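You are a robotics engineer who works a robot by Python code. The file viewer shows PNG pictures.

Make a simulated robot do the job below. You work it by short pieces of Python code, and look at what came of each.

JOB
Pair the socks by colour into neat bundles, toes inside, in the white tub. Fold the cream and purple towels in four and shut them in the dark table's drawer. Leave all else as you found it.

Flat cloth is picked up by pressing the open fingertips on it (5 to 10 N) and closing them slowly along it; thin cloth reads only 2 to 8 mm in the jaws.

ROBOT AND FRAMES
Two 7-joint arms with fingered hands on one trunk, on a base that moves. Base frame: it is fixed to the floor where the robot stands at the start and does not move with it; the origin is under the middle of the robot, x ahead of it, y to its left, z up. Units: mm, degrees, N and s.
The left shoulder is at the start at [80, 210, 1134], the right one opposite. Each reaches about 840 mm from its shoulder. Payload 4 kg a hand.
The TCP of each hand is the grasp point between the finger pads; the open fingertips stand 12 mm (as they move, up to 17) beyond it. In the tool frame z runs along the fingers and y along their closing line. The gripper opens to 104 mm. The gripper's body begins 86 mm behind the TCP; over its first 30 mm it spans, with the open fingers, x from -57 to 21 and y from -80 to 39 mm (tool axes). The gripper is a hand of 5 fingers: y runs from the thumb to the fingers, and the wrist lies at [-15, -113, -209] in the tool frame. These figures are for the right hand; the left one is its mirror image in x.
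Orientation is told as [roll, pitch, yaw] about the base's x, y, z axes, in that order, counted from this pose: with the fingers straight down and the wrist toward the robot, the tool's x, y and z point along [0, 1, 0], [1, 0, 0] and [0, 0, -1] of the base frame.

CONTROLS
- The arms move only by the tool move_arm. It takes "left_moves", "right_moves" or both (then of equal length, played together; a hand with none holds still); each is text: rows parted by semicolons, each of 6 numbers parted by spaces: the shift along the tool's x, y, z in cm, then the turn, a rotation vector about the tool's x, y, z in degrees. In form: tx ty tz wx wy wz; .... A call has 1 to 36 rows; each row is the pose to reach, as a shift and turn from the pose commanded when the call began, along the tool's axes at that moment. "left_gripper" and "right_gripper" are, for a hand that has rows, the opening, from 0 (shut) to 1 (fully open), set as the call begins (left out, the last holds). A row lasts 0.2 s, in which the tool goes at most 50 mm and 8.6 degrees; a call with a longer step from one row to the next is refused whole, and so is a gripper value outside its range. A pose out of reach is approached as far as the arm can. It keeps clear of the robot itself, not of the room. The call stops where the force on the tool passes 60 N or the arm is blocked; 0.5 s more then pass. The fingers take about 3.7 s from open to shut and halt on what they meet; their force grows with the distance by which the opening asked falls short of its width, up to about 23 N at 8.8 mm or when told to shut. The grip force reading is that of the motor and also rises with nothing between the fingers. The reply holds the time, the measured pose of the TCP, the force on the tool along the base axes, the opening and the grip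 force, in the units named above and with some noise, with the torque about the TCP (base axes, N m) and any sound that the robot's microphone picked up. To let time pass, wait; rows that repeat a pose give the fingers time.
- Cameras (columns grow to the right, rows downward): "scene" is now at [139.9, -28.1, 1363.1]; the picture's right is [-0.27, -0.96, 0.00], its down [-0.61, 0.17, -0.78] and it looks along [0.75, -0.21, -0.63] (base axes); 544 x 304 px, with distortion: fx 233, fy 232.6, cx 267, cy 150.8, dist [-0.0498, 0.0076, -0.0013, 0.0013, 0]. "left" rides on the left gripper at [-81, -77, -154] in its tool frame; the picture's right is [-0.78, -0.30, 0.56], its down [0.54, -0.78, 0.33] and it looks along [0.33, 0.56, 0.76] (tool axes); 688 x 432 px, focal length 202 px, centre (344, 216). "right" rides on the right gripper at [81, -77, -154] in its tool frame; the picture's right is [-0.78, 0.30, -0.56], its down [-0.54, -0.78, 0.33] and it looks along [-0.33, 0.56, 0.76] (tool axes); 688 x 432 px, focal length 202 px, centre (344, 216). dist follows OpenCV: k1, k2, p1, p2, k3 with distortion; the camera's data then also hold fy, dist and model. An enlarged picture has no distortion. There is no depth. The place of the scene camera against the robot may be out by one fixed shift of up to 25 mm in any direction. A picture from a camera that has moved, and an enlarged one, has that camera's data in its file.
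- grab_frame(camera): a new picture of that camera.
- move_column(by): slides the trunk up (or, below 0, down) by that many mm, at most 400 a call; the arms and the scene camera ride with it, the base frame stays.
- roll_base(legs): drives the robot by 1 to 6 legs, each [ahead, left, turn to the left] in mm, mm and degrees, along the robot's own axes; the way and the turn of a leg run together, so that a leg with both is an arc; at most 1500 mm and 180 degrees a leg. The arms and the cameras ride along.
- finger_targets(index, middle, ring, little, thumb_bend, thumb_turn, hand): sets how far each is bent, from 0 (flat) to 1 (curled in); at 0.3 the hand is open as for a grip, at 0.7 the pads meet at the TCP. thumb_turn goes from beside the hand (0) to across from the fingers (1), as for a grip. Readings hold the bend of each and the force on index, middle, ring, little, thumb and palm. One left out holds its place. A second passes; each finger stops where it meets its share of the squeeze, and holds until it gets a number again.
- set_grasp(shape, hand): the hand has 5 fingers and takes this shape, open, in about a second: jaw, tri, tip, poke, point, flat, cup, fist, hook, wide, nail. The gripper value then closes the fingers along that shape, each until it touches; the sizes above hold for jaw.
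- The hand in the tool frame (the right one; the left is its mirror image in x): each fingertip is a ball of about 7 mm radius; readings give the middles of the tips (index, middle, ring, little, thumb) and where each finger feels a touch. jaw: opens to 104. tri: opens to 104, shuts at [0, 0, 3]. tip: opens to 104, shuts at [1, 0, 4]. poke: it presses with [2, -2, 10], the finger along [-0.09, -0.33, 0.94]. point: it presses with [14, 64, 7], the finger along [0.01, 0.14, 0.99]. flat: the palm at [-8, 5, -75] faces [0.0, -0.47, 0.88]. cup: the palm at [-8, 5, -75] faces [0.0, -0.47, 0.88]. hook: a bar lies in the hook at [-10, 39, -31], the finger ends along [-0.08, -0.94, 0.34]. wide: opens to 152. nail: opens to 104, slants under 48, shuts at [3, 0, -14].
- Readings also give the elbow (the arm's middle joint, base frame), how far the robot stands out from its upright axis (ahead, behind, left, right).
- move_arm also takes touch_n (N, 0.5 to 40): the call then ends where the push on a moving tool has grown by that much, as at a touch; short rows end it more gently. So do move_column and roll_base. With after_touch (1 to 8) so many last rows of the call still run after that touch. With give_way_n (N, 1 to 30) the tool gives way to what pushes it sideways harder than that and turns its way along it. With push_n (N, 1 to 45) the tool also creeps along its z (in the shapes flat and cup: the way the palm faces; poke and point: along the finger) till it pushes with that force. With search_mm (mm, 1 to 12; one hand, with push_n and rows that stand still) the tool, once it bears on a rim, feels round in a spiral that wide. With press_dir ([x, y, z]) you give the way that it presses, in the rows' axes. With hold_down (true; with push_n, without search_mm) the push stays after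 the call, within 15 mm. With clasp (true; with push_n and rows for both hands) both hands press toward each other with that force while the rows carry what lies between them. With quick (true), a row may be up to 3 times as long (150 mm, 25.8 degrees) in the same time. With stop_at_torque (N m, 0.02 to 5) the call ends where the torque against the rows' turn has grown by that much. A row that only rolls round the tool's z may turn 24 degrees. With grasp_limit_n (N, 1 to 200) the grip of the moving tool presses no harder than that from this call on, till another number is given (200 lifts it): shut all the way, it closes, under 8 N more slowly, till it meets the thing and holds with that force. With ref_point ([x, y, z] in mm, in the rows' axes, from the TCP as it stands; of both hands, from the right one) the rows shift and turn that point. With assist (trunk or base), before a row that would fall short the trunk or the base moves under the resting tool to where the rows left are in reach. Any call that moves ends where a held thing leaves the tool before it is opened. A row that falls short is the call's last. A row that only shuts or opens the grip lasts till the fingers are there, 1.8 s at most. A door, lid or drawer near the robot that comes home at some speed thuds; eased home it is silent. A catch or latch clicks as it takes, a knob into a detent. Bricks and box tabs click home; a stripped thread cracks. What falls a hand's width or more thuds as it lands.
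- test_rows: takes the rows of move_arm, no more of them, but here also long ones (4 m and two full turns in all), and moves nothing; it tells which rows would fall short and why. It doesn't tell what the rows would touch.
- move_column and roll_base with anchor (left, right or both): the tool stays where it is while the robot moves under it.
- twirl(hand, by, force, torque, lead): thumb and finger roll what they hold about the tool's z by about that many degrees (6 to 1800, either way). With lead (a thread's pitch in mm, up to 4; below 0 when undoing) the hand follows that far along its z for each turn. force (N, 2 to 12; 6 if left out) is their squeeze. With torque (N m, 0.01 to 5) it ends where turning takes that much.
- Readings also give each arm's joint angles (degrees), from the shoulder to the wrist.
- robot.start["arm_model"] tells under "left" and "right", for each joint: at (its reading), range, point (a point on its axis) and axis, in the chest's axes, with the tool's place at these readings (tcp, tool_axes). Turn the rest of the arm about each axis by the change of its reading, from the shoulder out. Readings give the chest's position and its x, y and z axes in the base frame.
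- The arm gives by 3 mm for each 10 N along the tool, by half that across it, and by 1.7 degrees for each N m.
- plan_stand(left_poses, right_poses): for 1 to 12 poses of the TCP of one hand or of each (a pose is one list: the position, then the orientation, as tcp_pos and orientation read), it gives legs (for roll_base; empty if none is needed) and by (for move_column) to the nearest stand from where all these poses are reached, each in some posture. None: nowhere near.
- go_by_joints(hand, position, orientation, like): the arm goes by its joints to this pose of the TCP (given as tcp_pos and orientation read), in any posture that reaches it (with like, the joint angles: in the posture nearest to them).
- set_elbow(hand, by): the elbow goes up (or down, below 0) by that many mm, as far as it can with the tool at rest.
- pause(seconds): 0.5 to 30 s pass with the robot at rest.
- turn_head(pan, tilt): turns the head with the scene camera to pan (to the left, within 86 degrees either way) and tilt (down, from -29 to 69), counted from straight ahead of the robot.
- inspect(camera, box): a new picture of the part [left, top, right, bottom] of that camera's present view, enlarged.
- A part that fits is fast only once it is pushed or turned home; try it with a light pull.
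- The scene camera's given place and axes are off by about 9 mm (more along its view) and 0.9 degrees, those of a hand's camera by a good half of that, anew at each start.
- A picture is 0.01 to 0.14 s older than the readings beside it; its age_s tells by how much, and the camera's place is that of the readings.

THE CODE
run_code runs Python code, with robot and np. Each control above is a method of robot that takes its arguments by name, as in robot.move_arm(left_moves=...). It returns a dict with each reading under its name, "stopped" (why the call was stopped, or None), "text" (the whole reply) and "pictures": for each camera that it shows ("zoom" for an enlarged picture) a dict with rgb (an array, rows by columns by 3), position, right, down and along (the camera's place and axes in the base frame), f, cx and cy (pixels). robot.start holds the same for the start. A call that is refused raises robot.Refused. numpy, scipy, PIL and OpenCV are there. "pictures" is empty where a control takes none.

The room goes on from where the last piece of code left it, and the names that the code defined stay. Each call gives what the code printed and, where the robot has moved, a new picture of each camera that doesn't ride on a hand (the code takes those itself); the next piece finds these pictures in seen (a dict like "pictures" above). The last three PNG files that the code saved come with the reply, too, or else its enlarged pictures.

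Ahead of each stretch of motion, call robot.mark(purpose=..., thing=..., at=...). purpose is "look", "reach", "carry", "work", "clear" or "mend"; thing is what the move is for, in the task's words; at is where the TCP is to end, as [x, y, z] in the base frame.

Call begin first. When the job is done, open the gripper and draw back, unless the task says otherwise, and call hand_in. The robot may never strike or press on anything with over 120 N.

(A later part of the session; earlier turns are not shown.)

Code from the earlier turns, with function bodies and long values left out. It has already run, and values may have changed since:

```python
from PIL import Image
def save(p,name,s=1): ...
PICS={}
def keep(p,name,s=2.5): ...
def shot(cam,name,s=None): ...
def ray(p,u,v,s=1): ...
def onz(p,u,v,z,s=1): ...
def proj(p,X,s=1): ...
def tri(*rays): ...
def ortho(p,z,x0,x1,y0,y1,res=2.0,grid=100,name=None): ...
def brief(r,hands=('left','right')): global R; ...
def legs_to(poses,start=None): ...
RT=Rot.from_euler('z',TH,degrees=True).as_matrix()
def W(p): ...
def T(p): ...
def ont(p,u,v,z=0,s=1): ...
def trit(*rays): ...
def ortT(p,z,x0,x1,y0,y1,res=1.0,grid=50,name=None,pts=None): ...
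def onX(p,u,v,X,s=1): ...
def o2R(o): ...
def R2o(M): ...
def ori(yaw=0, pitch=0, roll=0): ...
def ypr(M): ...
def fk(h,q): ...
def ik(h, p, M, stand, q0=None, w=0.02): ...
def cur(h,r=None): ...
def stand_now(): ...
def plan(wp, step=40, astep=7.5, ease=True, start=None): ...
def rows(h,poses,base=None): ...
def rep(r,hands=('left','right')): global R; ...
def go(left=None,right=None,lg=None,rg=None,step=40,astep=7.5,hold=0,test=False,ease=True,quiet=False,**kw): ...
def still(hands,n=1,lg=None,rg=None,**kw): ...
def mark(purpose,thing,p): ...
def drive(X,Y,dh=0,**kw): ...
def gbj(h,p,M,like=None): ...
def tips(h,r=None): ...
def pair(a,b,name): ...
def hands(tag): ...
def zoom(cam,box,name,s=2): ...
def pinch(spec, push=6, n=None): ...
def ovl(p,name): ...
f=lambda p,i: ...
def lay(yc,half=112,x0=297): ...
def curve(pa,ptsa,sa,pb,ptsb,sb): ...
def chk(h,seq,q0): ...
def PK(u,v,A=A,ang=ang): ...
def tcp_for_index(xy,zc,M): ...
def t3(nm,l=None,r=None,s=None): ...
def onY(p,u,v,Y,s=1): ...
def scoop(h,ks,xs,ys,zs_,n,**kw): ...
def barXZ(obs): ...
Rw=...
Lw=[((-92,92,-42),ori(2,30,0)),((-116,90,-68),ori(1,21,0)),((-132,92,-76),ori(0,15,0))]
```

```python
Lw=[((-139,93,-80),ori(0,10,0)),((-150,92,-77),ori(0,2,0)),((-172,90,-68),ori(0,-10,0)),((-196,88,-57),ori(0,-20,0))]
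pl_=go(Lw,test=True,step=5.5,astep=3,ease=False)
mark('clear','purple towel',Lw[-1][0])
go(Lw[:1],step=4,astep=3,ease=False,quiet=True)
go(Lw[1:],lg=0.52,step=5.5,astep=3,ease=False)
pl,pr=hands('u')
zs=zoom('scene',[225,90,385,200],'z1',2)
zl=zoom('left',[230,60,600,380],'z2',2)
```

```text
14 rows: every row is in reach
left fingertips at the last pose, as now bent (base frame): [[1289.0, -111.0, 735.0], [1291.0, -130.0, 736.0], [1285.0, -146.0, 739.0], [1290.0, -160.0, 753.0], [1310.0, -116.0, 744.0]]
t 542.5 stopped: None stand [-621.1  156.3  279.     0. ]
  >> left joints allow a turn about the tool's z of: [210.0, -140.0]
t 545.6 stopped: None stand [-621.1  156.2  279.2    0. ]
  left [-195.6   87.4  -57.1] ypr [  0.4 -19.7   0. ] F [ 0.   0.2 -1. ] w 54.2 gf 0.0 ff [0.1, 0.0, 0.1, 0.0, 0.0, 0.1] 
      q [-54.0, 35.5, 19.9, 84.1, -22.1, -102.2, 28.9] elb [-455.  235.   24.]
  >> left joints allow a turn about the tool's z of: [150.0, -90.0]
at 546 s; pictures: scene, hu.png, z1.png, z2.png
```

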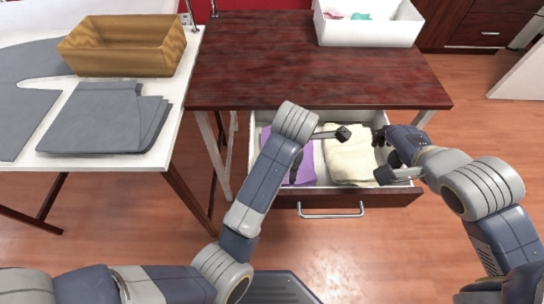

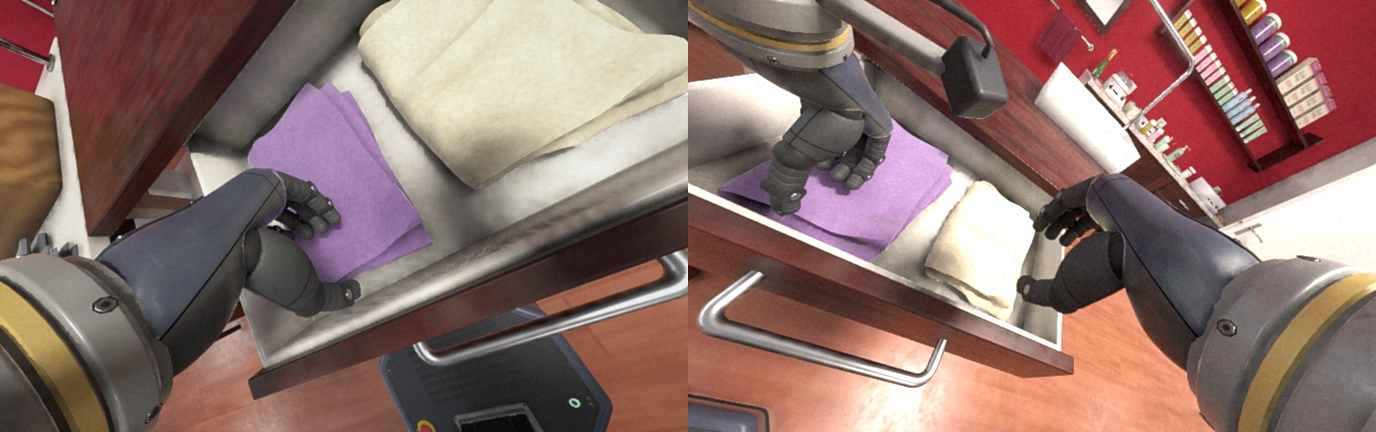

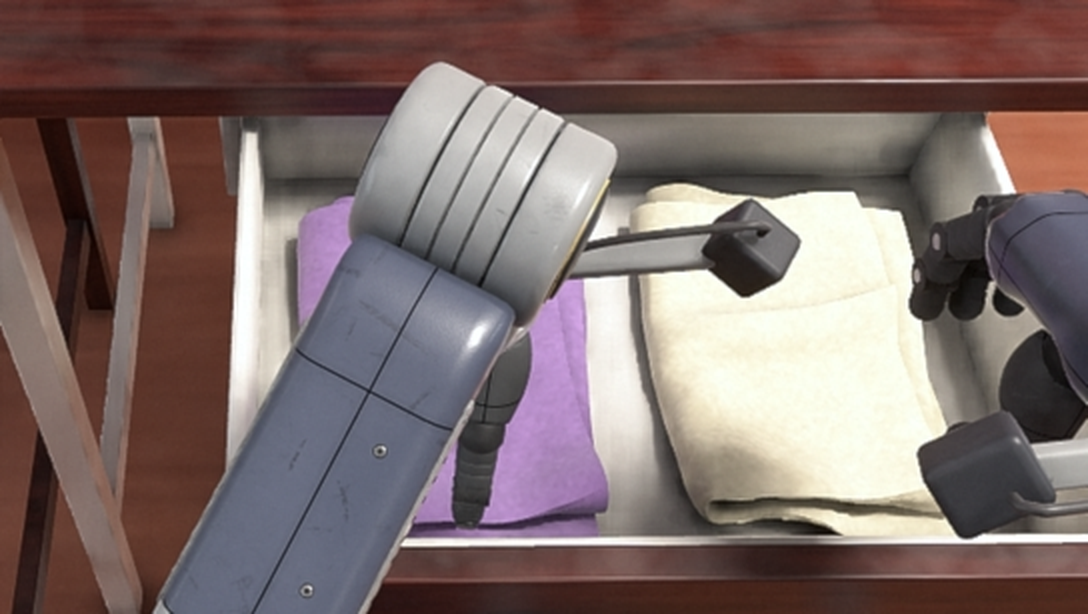

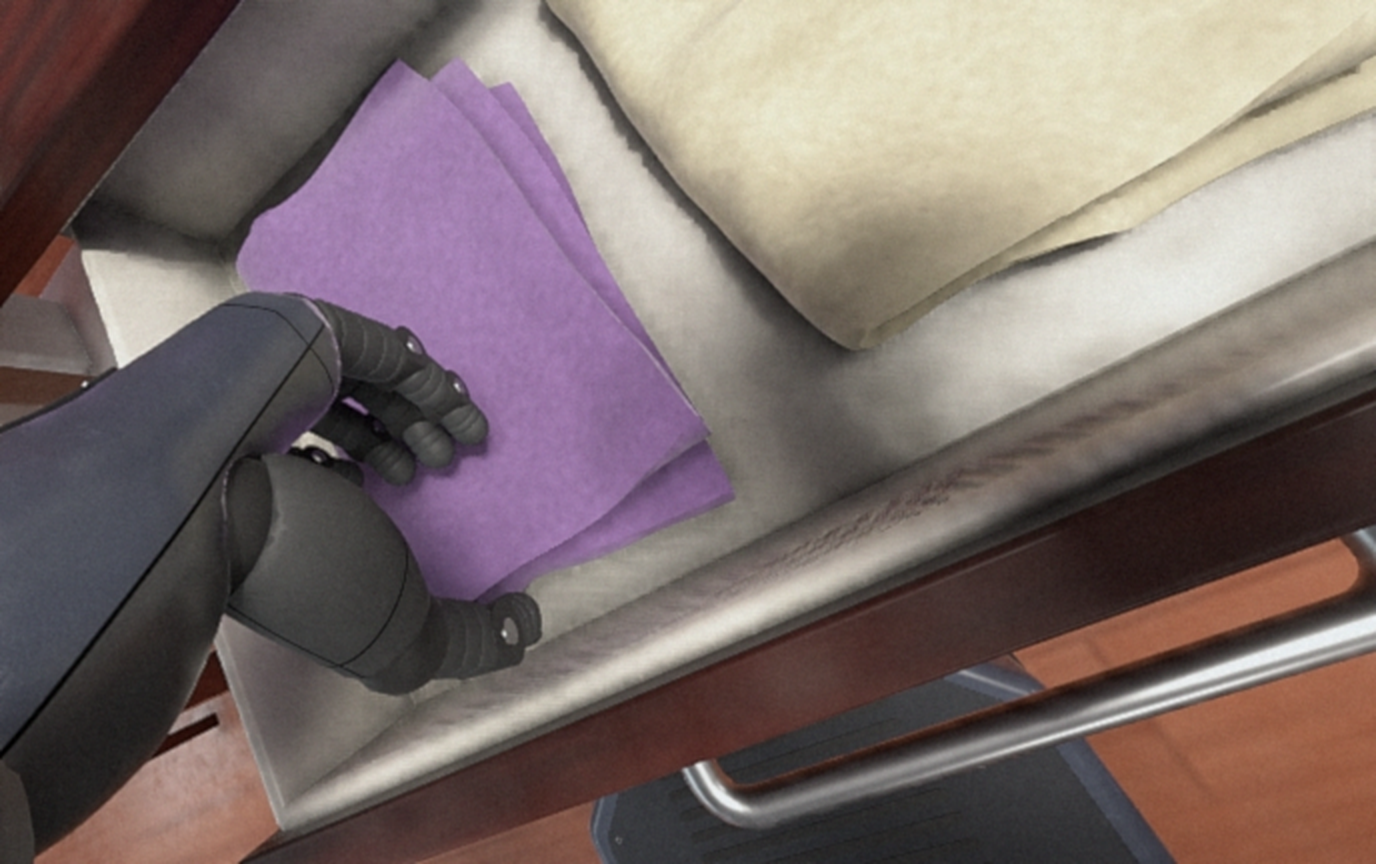

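```python
print({k:np.round(zl[k],3) for k in ('along','right','f','cx','cy')},{k:np.round(pl[k],3) for k in ('along','right','f','cx','cy')},zl['rgb'].shape)
Lw=[((-200,90,5),ori(0,-10,0)),((-265,105,25),ori(0,8,0)),((-312,115,-10),ori(0,20,0)),((-304,118,-85),ori(0,26,0)),((-150,118,-88),ori(0,38,0)),((-9,118,-90),ori(0,45,0))]
pl_=go(Lw,test=True,step=30)
st=stand_now(); chk('left',Lw,R['left_joint angles'])
im=Image.open('z4.png'); print(im.size); im.save('z4.png')
```

```text
{'along': array([-0.2, -0.4, -0.9]), 'right': array([ 0.4,  0.8, -0.4]), 'f': np.float64(273.4), 'cx': np.float64(248.1), 'cy': np.float64(210.6)} {'along': array([-0.2, -0.4, -0.9]), 'right': array([ 0.4,  0.8, -0.4]), 'f': np.float64(202.5), 'cx': np.float64(344.0), 'cy': np.float64(216.0)} (432, 688, 3)
22 rows: every row is in reach
left fingertips at the last pose, as now bent (base frame): [[1080.0, -157.0, 730.0], [1083.0, -174.0, 730.0], [1085.0, -191.0, 733.0], [1094.0, -205.0, 742.0], [1131.0, -159.0, 681.0]]
left [-200   90    5] [  0. -10.   0.] [ -56.   36.   16.   96.  -28. -106.   28.] 0.0 elb [-456.  229.   24.] wr [-275.  105.  231.]
left [-265  105   25] [0. 8. 0.] [ -66.   20.    6.  116.  -41. -104.   38.] 0.0 elb [-510.  289.  -10.] wr [-406.  120.  216.]
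left [-312  115  -10] [ 0. 20.  0.] [-75.   2.  -3. 118. -56. -97.  58.] 0.0 elb [-542.  373.  -21.] wr [-490.  130.  148.]
left [-304  118  -85] [ 0. 26.  0.] [-76.  -7.  -3. 107. -62. -85.  77.] 0.0 elb [-553.  420.  -16.] wr [-498.  133.   53.]
left [-150  118  -88] [ 0. 38.  0.] [-62.   2.   9.  90. -71. -55.  77.] 0.0 elb [-548.  372.  -21.] wr [-368.  133.    7.]
left [ -9 118 -90] [ 0. 45.  0.] [-44.  20.  10.  65. -88. -35.  89.] 0.0 elb [-484.  304.  -10.] wr [-237.  133.  -22.]
(1926, 604)
at 546 s; pictures: scene, z4.png
```

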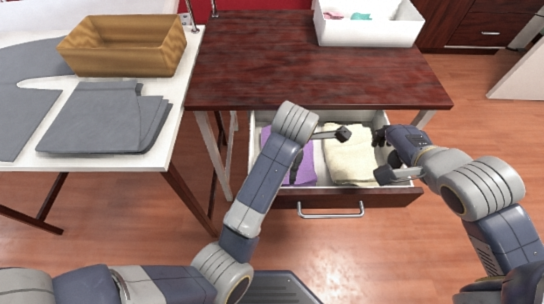

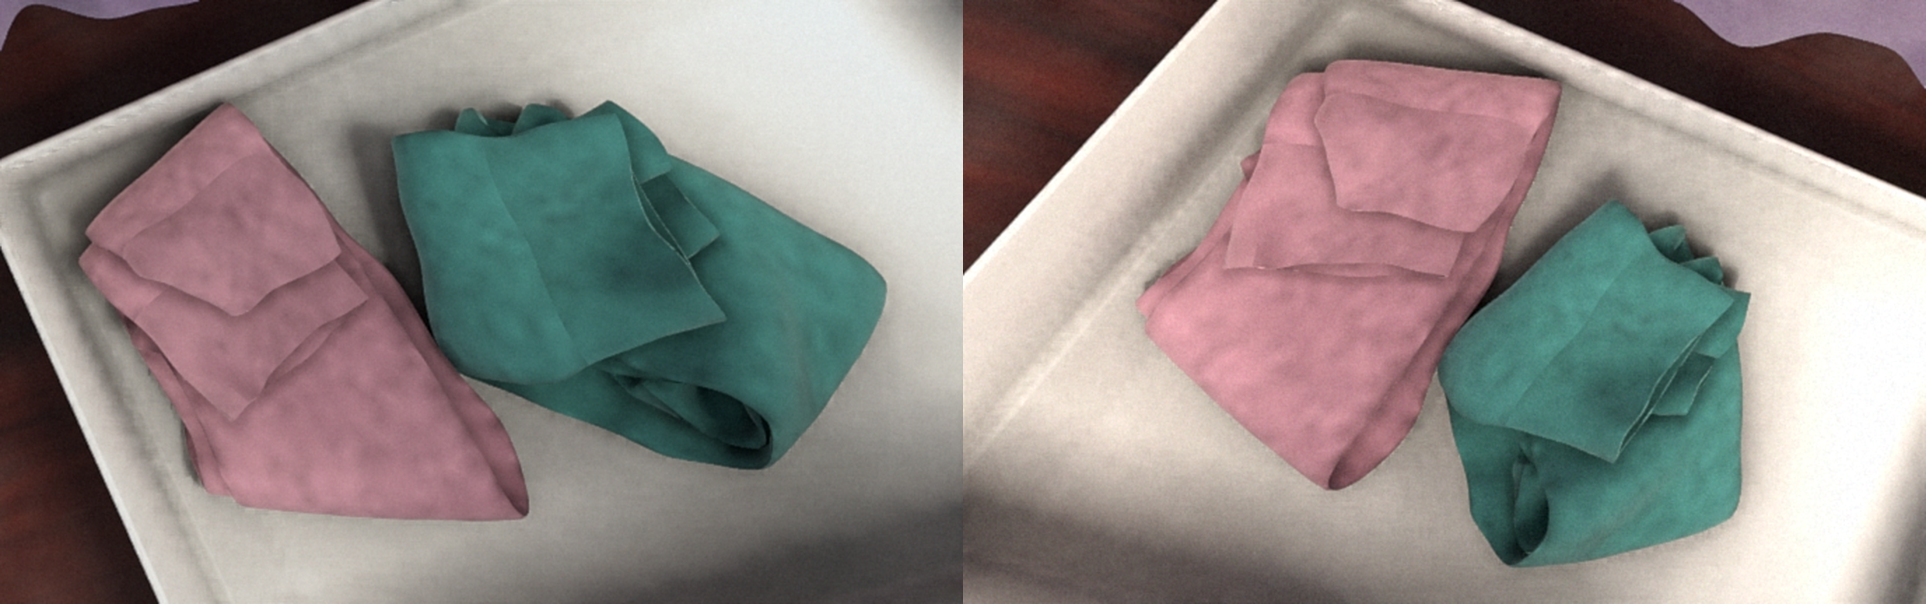

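```python
def camat(h,pT,yprv,box):
    pc=PICS[h[0]+'u']; p_,M=cur(h)
    pos=M.T@(T(pc['position'])-p_); ax={k:M.T@(np.array(pc[k])@RT) for k in ('right','down','along')}
    M2=ori(*yprv); s=688/(box[2]-box[0])
    c={'position':W(np.array(pT)+M2@pos),'f':pc['f']*s,'cx':(pc['cx']+0.5-box[0])*s-0.5,'cy':(pc['cy']+0.5-box[1])*s-0.5}
    for k in ax: c[k]=RT@(M2@ax[k])
    return c
cl=camat('left',(527.1,-68,412.6),(-0.5,-0.4,-7.7),[405,270,585,383]); cr=camat('right',(526.5,-279.9,411.5),(-0.4,-0.4,7.7),[100,262,280,385])
A4=np.array(Image.open('z4.png').convert('RGB'))
wl=963; print(A4.shape)
cl['rgb']=np.array(Image.fromarray(A4[:,:wl]).resize((688,431))); cr['rgb']=np.array(Image.fromarray(A4[:,wl:]).resize((688,431)))
# the right box was 180 x 123: it is fitted into the frame by its height
sR=432/123; cxm=(100+280)/2; pc=PICS['ru']
cr['f']=pc['f']*sR; cr['cx']=(pc['cx']+0.5-cxm)*sR+344-0.5; cr['cy']=(pc['cy']+0.5-262)*sR-0.5
def tt(nm,l,r): X,e=trit(ray(cl,l[0],l[1],1.4),ray(cr,r[0]-wl,r[1],1.4)); print(nm,X.round(),e)
tt('teal cuff-fold far corner',(395,136),(1615,200))
tt('teal cuff far corner',(612,113),(1735,292))
tt('teal cuff2 far corner',(608,100),(1750,293))
tt('teal cuff near corner',(724,320),(1617,461))
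tt('bump1',(470,108),(1680,226))
tt('bump2',(535,104),(1718,258))
tt('teal near',(765,468),(1512,566))
tt('pink far R',(228,103),(1561,83))
tt('pink near R',(526,517),(1335,490))
tt('pink cuff',(232,418),(1225,268))
a=ortT(cl,25,310,500,-290,-40,res=0.3,grid=25); b=ortT(cr,25,310,500,-290,-40,res=0.3,grid=25); pair(a,b,'o2.png')
```

```text
(604, 1926, 3)
teal cuff-fold far corner [ 471. -191.   12.] [0.4, 0.4]
teal cuff far corner [ 453. -256.   40.] [1.2, 1.2]
teal cuff2 far corner [ 456. -265.   14.] [0.1, 0.1]
teal cuff near corner [ 384. -246.   24.] [0.8, 0.8]
bump1 [ 471. -222.    9.] [0.2, 0.2]
bump2 [ 464. -245.    1.] [0.2, 0.2]
teal near [ 342. -230.   13.] [0.7, 0.7]
pink far R [ 509. -141.   -6.] [0.4, 0.4]
pink near R [ 345. -156.  -11.] [0.7, 0.7]
pink cuff [402. -78.  10.] [0.3, 0.3]
at 546 s; pictures: o2.png
```

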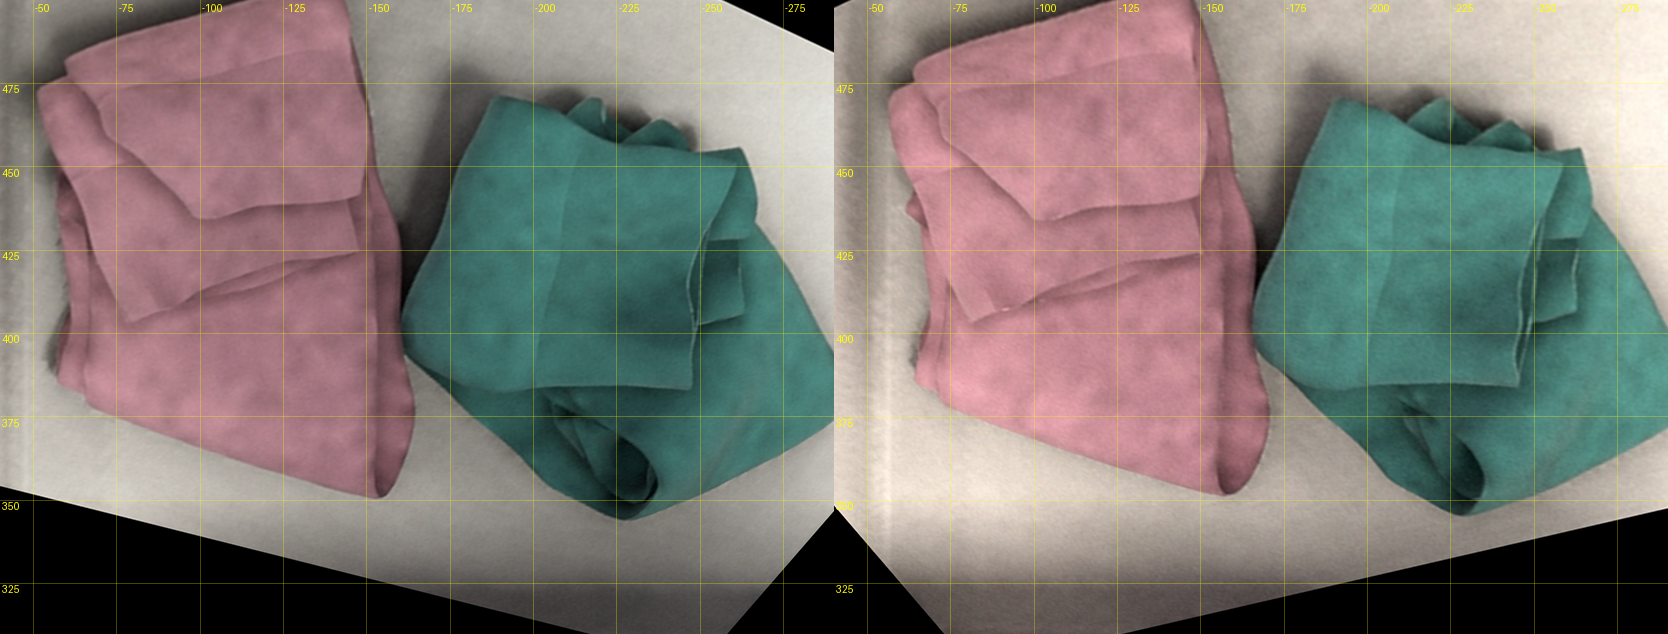

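```python
Lw=[((-199,90,0),ori(0,-12,0)),((-265,108,22),ori(0,8,0)),((-314,118,-12),ori(0,20,0)),((-305,120,-85),ori(0,26,0))]
Rw=[((-208,-135,70),ori(0,16,0)),((-200,-175,95),ori(0,18,0)),((-198,-185,100),ori(0,18,0)),((-198,-187,101),ori(0,18,0))]
pl_=go(Lw,Rw,test=True,step=24)
mark('reach','drawer',Lw[-1][0])
go(Lw,Rw,lg=0,rg=0.7,step=24)
pl,pr=hands('v')
zs=zoom('scene',[235,100,415,205],'z1',2)
ortT(zs,-100,-270,60,-220,220,res=0.4,grid=50,name='o1.png')
print(tips('left').round())
```

```text
14 rows: every row is in reach
left fingertips at the last pose, as now bent (base frame): [[1370.0, -138.0, 726.0], [1372.0, -155.0, 726.0], [1374.0, -172.0, 729.0], [1379.0, -186.0, 741.0], [1434.0, -139.0, 696.0]]
right fingertips at the last pose, as now bent (base frame): [[1246.0, 149.0, 906.0], [1245.0, 166.0, 906.0], [1245.0, 182.0, 910.0], [1245.0, 198.0, 922.0], [1302.0, 159.0, 888.0]]
t 549.6 stopped: None stand [-621.6  156.4  279.4    0. ]
  left [-305.7  120.5  -84.9] ypr [-0.2 25.4 -0.1] F [-1.6 -0.6 -0.3] w 0.0 gf 2.6 ff [0.0, 0.0, 0.0, 0.1, 0.0, 0.1] 
      q [-74.7, -7.3, -4.1, 107.2, -61.3, -84.4, 75.9] elb [-556.  424.  -16.]
  right [-198.2 -186.9  101.6] ypr [ 0.  17.7 -0.1] F [-0.3 -0.6  0.3] w 72.9 gf 0.2 ff [0.0, 0.1, 0.1, 0.0, 0.0, 0.0] 
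      q [101.7, 57.8, -76.4, 128.1, 54.7, -66.3, 16.3] elb [-613. -295.  116.]
  >> left joints allow a turn about the tool's z of: [150.0, -50.0] | right joints allow a turn about the tool's z of: [60.0, -210.0]
[[-300.  113.  -87.]
 [-302.  132.  -86.]
 [-302.  148.  -83.]
 [-305.  164.  -72.]
 [-310.  120.  -88.]]
at 550 s; pictures: scene, hv.png, z1.png, o1.png
```

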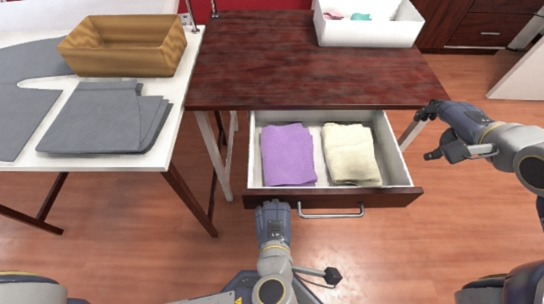

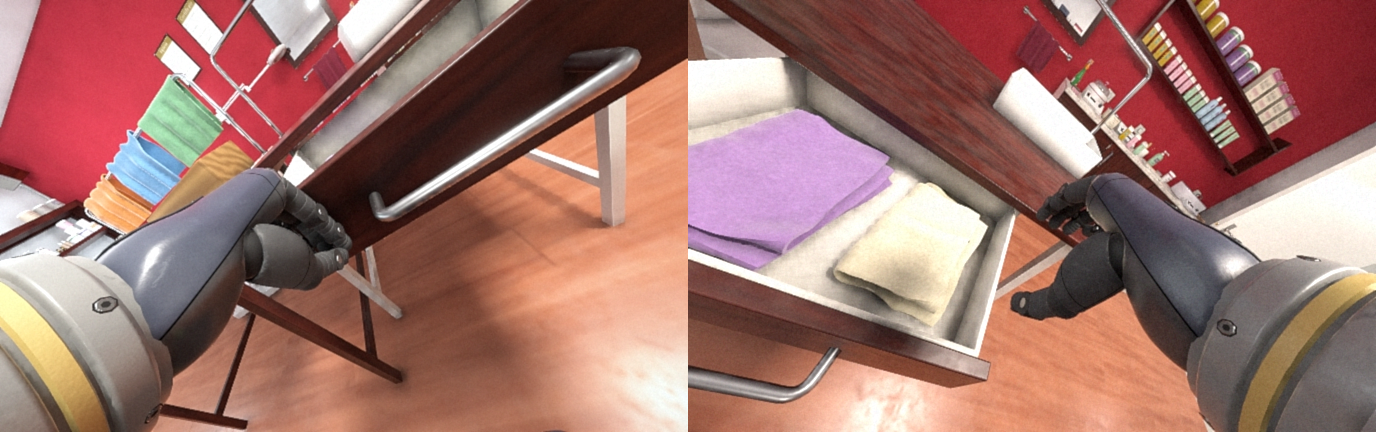

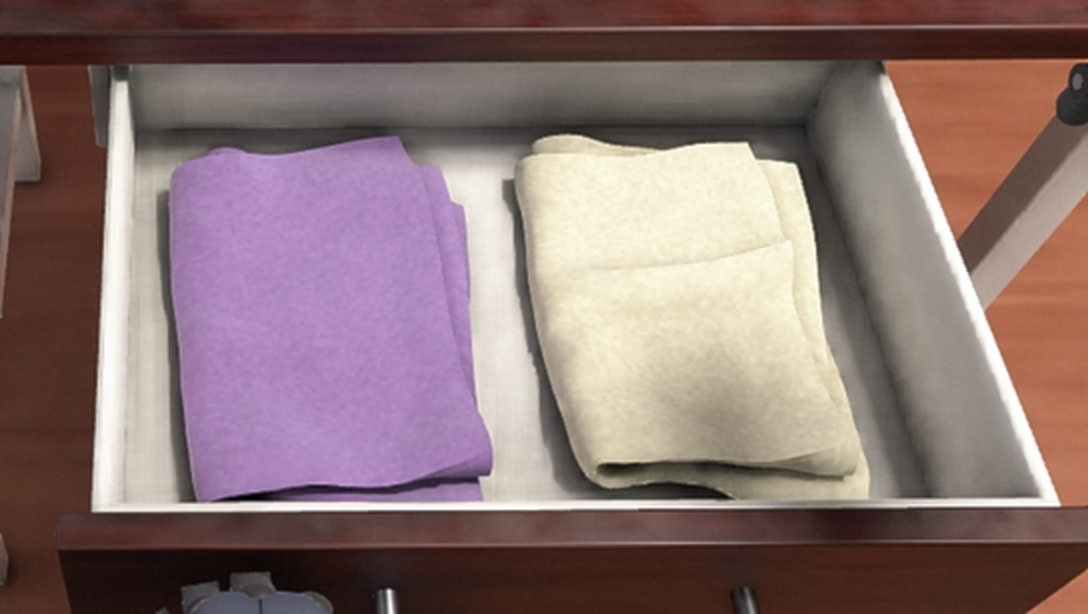

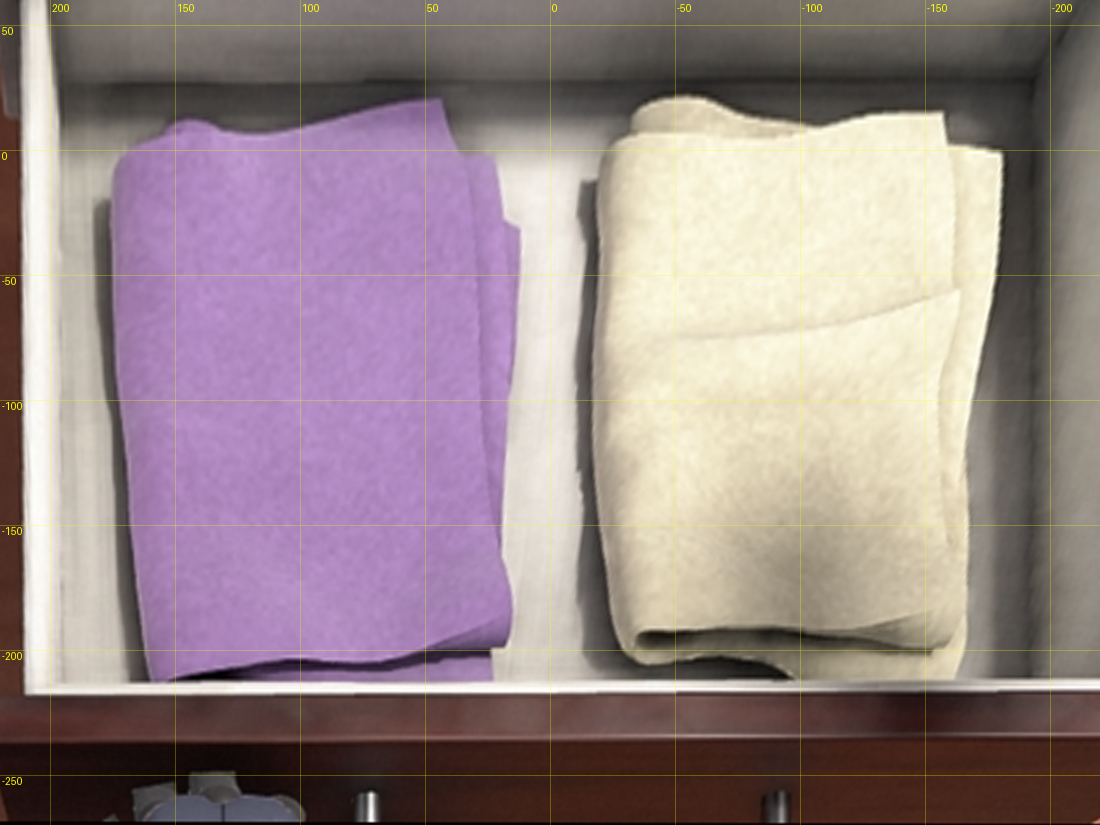

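```python
zlu=PICS['z2']
zr=zoom('right',[0,95,310,335],'z3',2)
zs=zoom('scene',[252,112,332,160],'z1',2)
zr2=zoom('right',[150,125,240,200],'z5',2)
```

```text
at 550 s; pictures: z3.png, z1.png, z5.png
```

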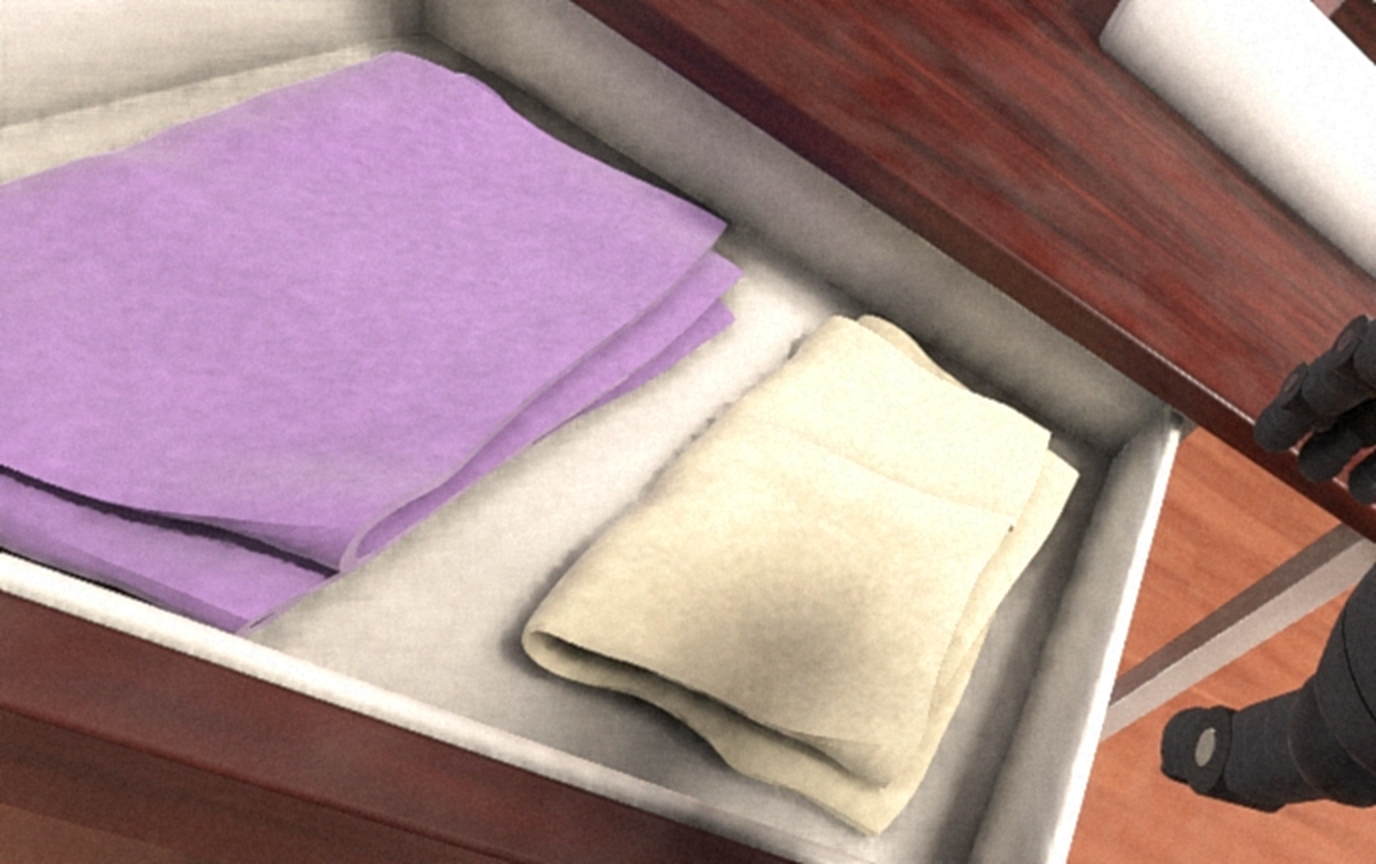

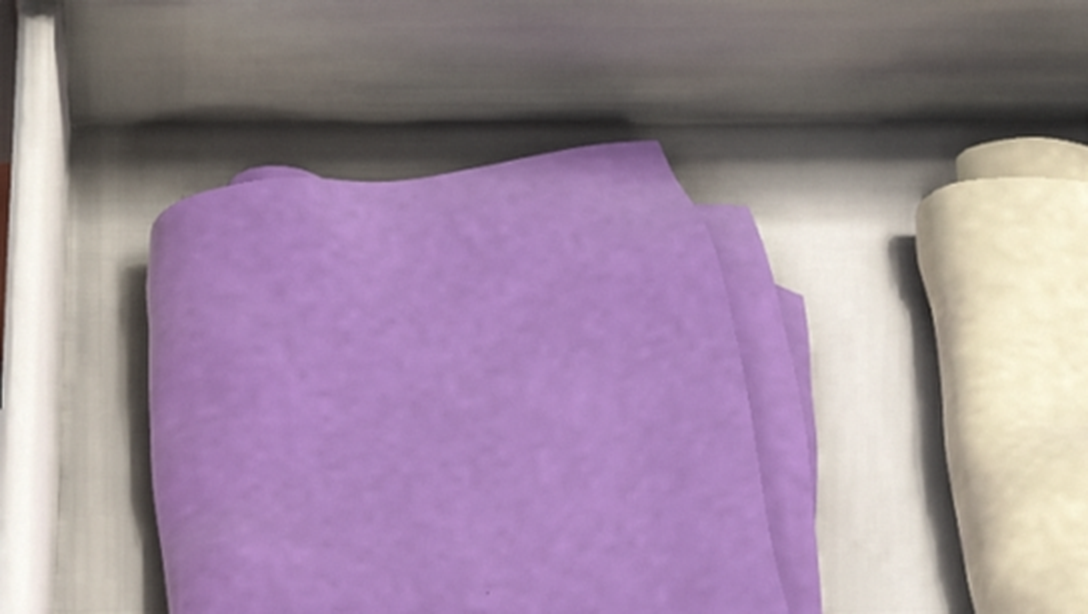

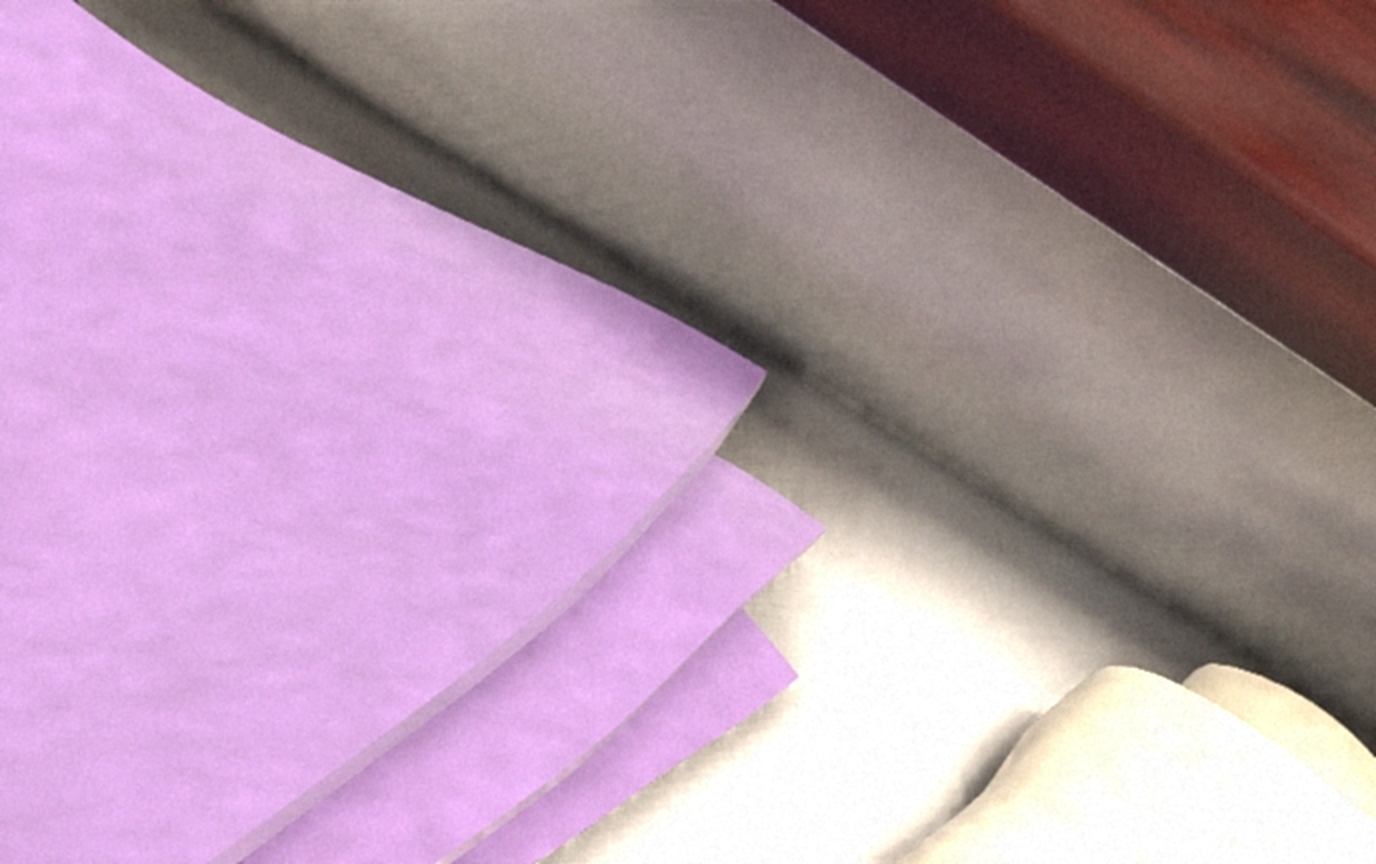

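```python
C=[]
for nm,l,r,s,zz in (('top',(400,60),(767,373),(657,141),-99),('2nd',(460,58),(825,528),(750,208),-104),('3rd',(512,84),(797,676),(803,296),-109)):
    X,e=trit(ray(zlu,*l,2),ray(zr2,*r,2),ray(zs,*s,2)); C.append(X); print(nm,X.round(),e,'| on plane',ont(zlu,*l,zz,2).round(),ont(zr2,*r,zz,2).round(),ont(zs,*s,zz,2).round())
print(np.linalg.norm((C[0]-C[2])[:2]))
print('cream',ont(zr,1050,430,-97,2).round(),ont(zr,1080,474,-108,2).round(),'near',ont(zr,885,785,-95,2).round(),ont(zr,878,833,-108,2).round())
print('purple near',ont(zr,343,570,-95,2).round(),ont(zr,240,635,-108,2).round())
```

```text
top [  31.   40. -107.] [4.8, 1.8, 3.4] | on plane [ 28.  39. -99.] [ 19.  36. -99.] [ 19.  44. -99.]
2nd [  12.   17. -114.] [4.2, 1.3, 3.0] | on plane [   8.   15. -104.] [   1.   13. -104.] [   0.   21. -104.]
3rd [ -11.    4. -123.] [3.6, 1.5, 2.1] | on plane [ -19.    2. -109.] [ -25.    0. -109.] [ -25.    9. -109.]
55.11333161957411
cream [  15. -165.  -97.] [   7. -196. -108.] near [-204. -167.  -95.] [-216. -175. -108.]
purple near [-204.   11.  -95.] [-225.   18. -108.]
at 550 s; pictures: none, as the robot has not moved
```

```python
MRp=ori(90,-10,0); MLp=ori(-90,0,0)
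Rw=[((-170,-150,85),ori(18,12,0)),((-120,-95,40),ori(50,2,0)),((-78,-52,-10),ori(85,-8,0)),((-72,-47,-68),MRp)]
Lw=[((-308,120,-5),ori(-8,20,0)),((-255,100,28),ori(-40,8,0)),((-180,58,0),ori(-85,0,0)),((-168,52,-62),MLp)]
pl_=go(Lw,Rw,test=True,step=28)
st=stand_now(); chk('left',Lw,R['left_joint angles']); chk('right',Rw,R['right_joint angles'])
```

```text
18 rows: every row is in reach
left fingertips at the last pose, as now bent (base frame): [[1268.0, -79.0, 734.0], [1250.0, -82.0, 735.0], [1233.0, -82.0, 738.0], [1218.0, -81.0, 750.0], [1262.0, -89.0, 736.0]]
right fingertips at the last pose, as now bent (base frame): [[1167.0, -34.0, 719.0], [1150.0, -35.0, 719.0], [1134.0, -37.0, 723.0], [1120.0, -42.0, 737.0], [1155.0, 53.0, 736.0]]
left [-308  120   -5] [-8. 20. -0.] [-72.  -3.  -2. 124. -50. -89.  51.] 0.0 elb [-551.  397.  -19.] wr [-482.  160.  153.]
left [-255  100   28] [-40.   8.  -0.] [-51.  16.  11. 122.  -2. -92.  -2.] 0.0 elb [-505.  315.  -15.] wr [-354.  202.  219.]
left [-180   58    0] [-85.  -0.   0.] [ -36.   39.   12.   84.   24. -101.  -51.] 0.0 elb [-403.  259.   34.] wr [-175.  172.  209.]
left [-168   52  -62] [-90.  -0.   0.] [-35.  37.  12.  74.  26. -93. -61.] 0.0 elb [-409.  268.   27.] wr [-153.  165.  147.]
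right [-170 -150   85] [18. 12. -0.] [ 90.  62. -75. 118.  69. -66.   1.] 0.0 elb [-560. -318.  133.] wr [-312. -212.  266.]
right [-120  -95   40] [50.  2.  0.] [ 66.  66. -73.  93.  85. -73. -30.] 0.0 elb [-448. -312.  151.] wr [-186. -197.  245.]
right [-78 -52 -10] [85. -8. -0.] [ 42.  71. -74.  66.  92. -83. -65.] 0.0 elb [-343. -257.  174.] wr [ -70. -136.  213.]
right [-72 -47 -68] [ 90. -10.  -0.] [ 37.  67. -77.  59.  90. -80. -73.] 0.0 elb [-335. -238.  157.] wr [ -57. -122.  158.]
at 550 s; pictures: scene
```

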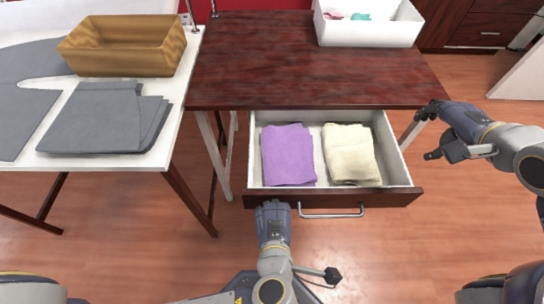

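```python
mark('mend','purple towel',(-168,52,-92))
go(Lw,Rw,rg=1.0,step=28)
pl,pr=hands('w')
P_=list(tips('left'))+list(tips('right')); print(np.round(P_))
a=ortT(pl,-106,-250,50,-60,200,res=0.4,grid=25,pts=P_); b=ortT(pr,-106,-250,50,-60,200,res=0.4,grid=25,pts=P_); pair(a,b,'o2.png')
zr=zoom('right',[200,100,420,300],'z3',2)
```

```text
t 553.9 stopped: None stand [-619.6  156.4  278.8    0. ]
  left [-167.2   52.4  -61.2] ypr [-90.2  -0.    0.5] F [ 0.5 -0.4  0.2] w 0.0 gf 3.0 ff [0.0, 0.0, 0.0, 0.1, 0.0, 0.1] 
      q [-36.8, 37.0, 15.0, 74.3, 24.5, -93.5, -61.7] elb [-414.  265.   28.]
  right [-71.5 -47.2 -68.2] ypr [89.9 -9.9 -0.2] F [ 0.3 -0.8 -0.5] w 98.7 gf 0.0 ff [0.1, 0.0, 0.0, 0.0, 0.0, 0.0] 
      q [38.3, 69.2, -81.1, 59.1, 93.5, -77.8, -73.8] elb [-336. -242.  170.]
  >> left joints allow a turn about the tool's z of: [80.0, -200.0] | right joints allow a turn about the tool's z of: [130.0, -70.0]
[[-175.   48.  -66.]
 [-156.   49.  -64.]
 [-139.   49.  -61.]
 [-124.   46.  -49.]
 [-166.   58.  -63.]
 [ -77.    9.  -81.]
 [ -60.   11.  -82.]
 [ -44.   12.  -78.]
 [ -28.   12.  -60.]
 [ -71. -106.  -60.]]
at 554 s; pictures: scene, hw.png, o2.png, z3.png
```

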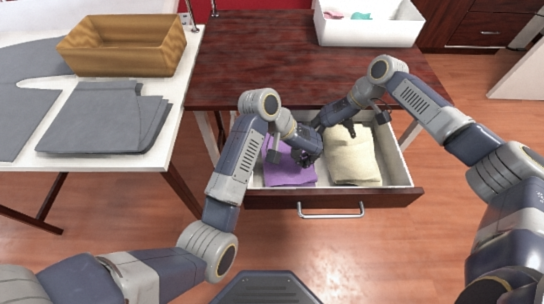

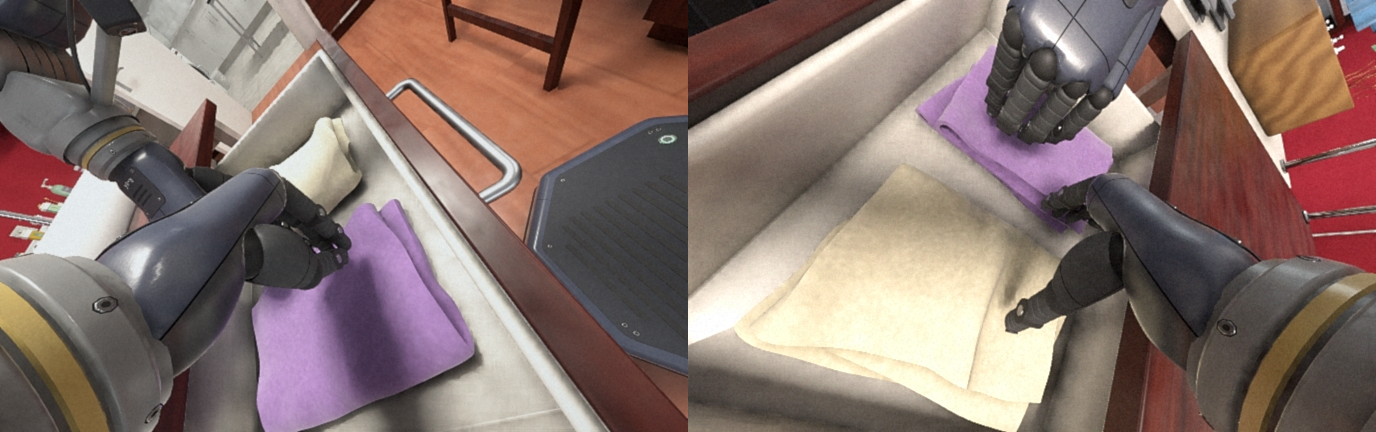

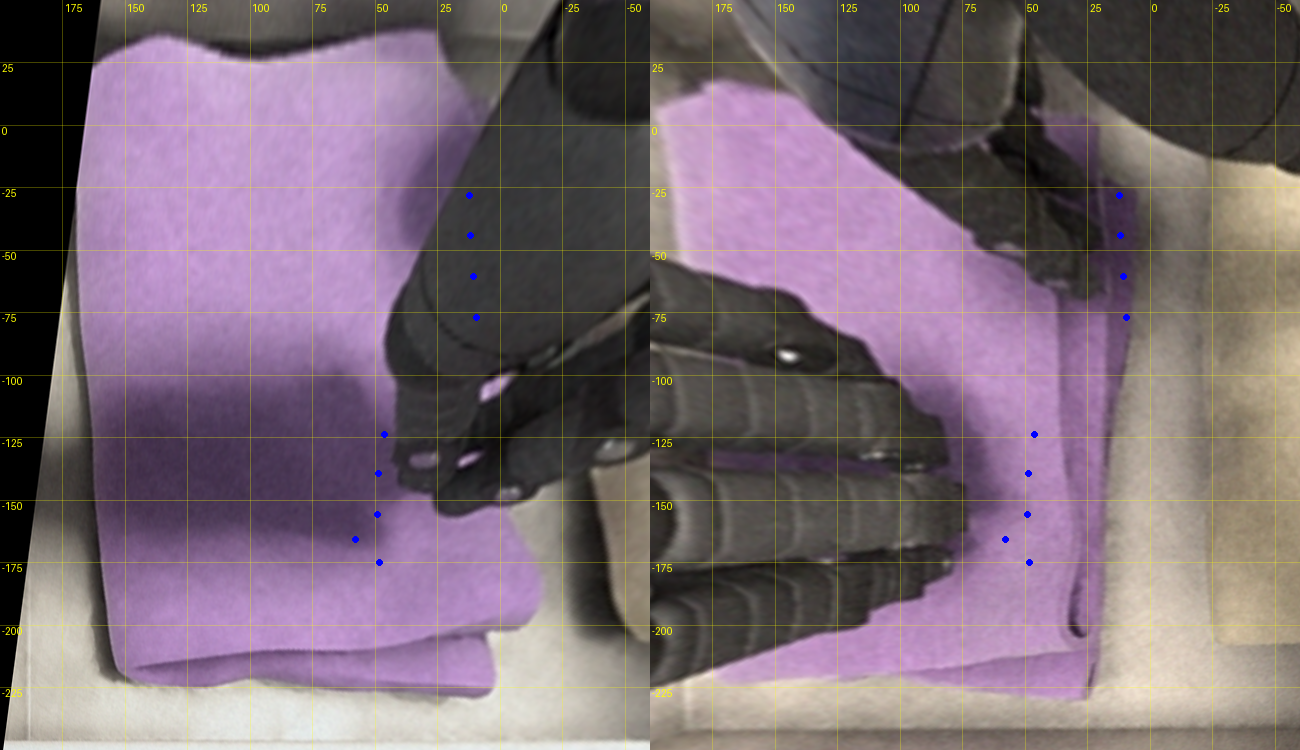

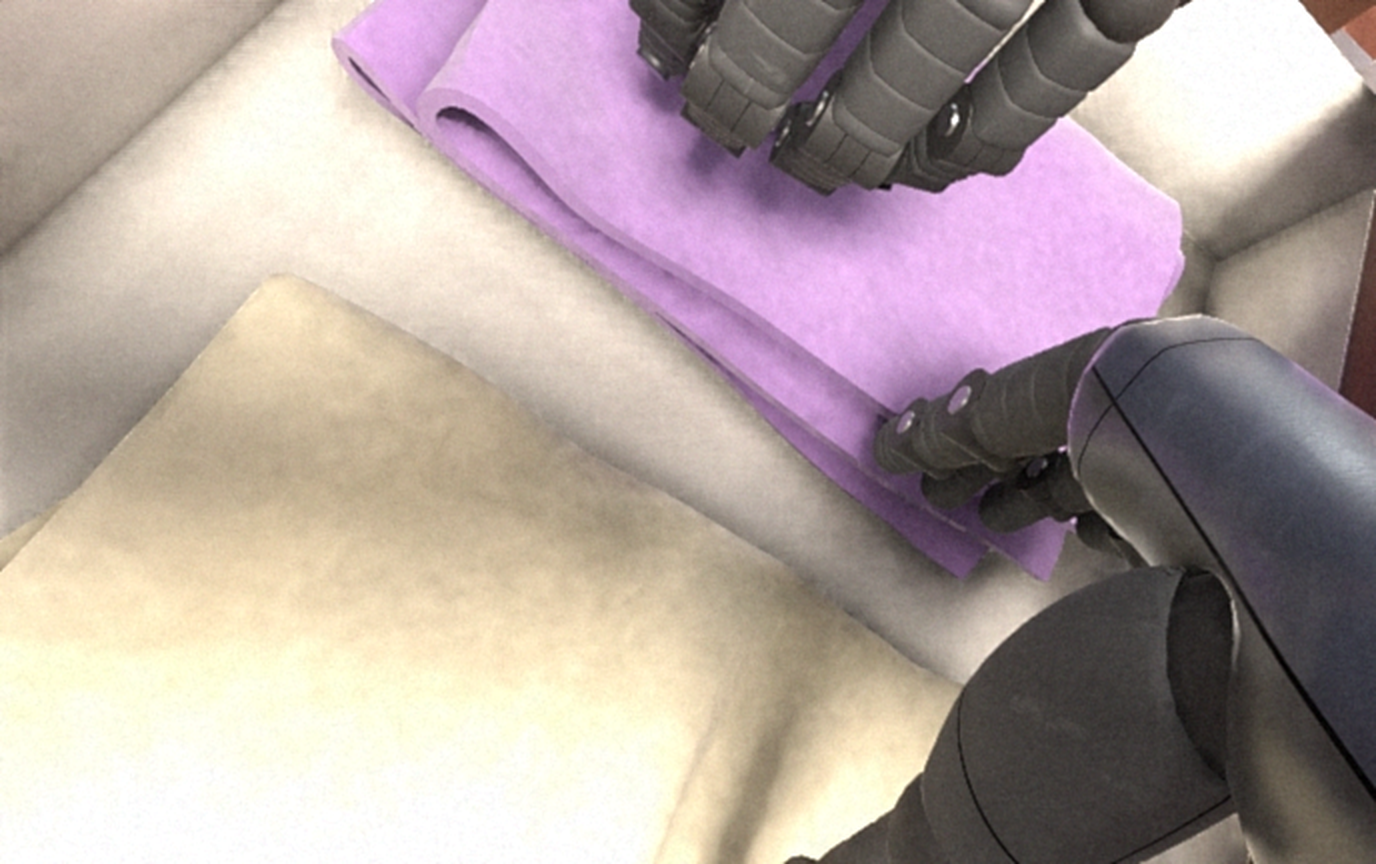

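```python
go(left=[((-167,52,-80),None)],right=[((-69,-49.5,-86),None)],step=10)
p0,M=cur('right')
r=robot.move_arm(right_moves=rows('right',[(p0,M)]*6),push_n=5,hold_down=True,press_dir=[float(x) for x in M.T@np.array([0,0,-1.])]); rep(r,['right'])
print(tips('right').round(1))
pl,pr=hands('x')
zr=zoom('right',[215,90,425,270],'z3',2)
```

```text
t 554.8 stopped: None stand [-619.7  156.4  278.8    0. ]
  left [-166.9   51.7  -79.8] ypr [-90.1  -0.    0.4] F [-0.4  0.7  1.1] w 0.0 gf 3.2 ff [0.1, 0.0, 0.0, 0.0, 0.1, 0.0] 
      q [-36.7, 35.8, 14.9, 72.4, 24.8, -90.7, -63.1] elb [-418.  268.   24.]
  right [-68.9 -48.9 -85.6] ypr [90.  -9.8 -0.2] F [-0.3 -0.7  0.1] w 98.7 gf 0.0 ff [0.0, 0.0, 0.0, 0.1, 0.0, 0.1] 
      q [37.4, 67.6, -81.2, 56.5, 92.8, -76.7, -76.0] elb [-335. -237.  162.]
  >> left joints allow a turn about the tool's z of: [80.0, -190.0] | right joints allow a turn about the tool's z of: [130.0, -60.0]
t 556.5 stopped: None stand [-620.2  156.4  278.8    0. ]
  right [-68.9 -49.2 -91. ] ypr [89.9 -9.7 -0.2] F [-0.9 -1.2  4.4] w 96.7 gf 0.1 ff [0.0, 0.1, 0.1, 0.0, 0.0, 0.1] 
      q [37.3, 67.0, -81.1, 55.9, 92.5, -76.3, -76.6] elb [-336. -234.  159.]
  >> right joints allow a turn about the tool's z of: [130.0, -60.0]
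[[ -75.3    8.5 -104.1]
 [ -57.8    8.6 -104.5]
 [ -41.7    9.9 -101. ]
 [ -25.7   10.3  -82.2]
 [ -68.6 -107.6  -82.5]]
at 559 s; pictures: scene, hx.png, z3.png
```

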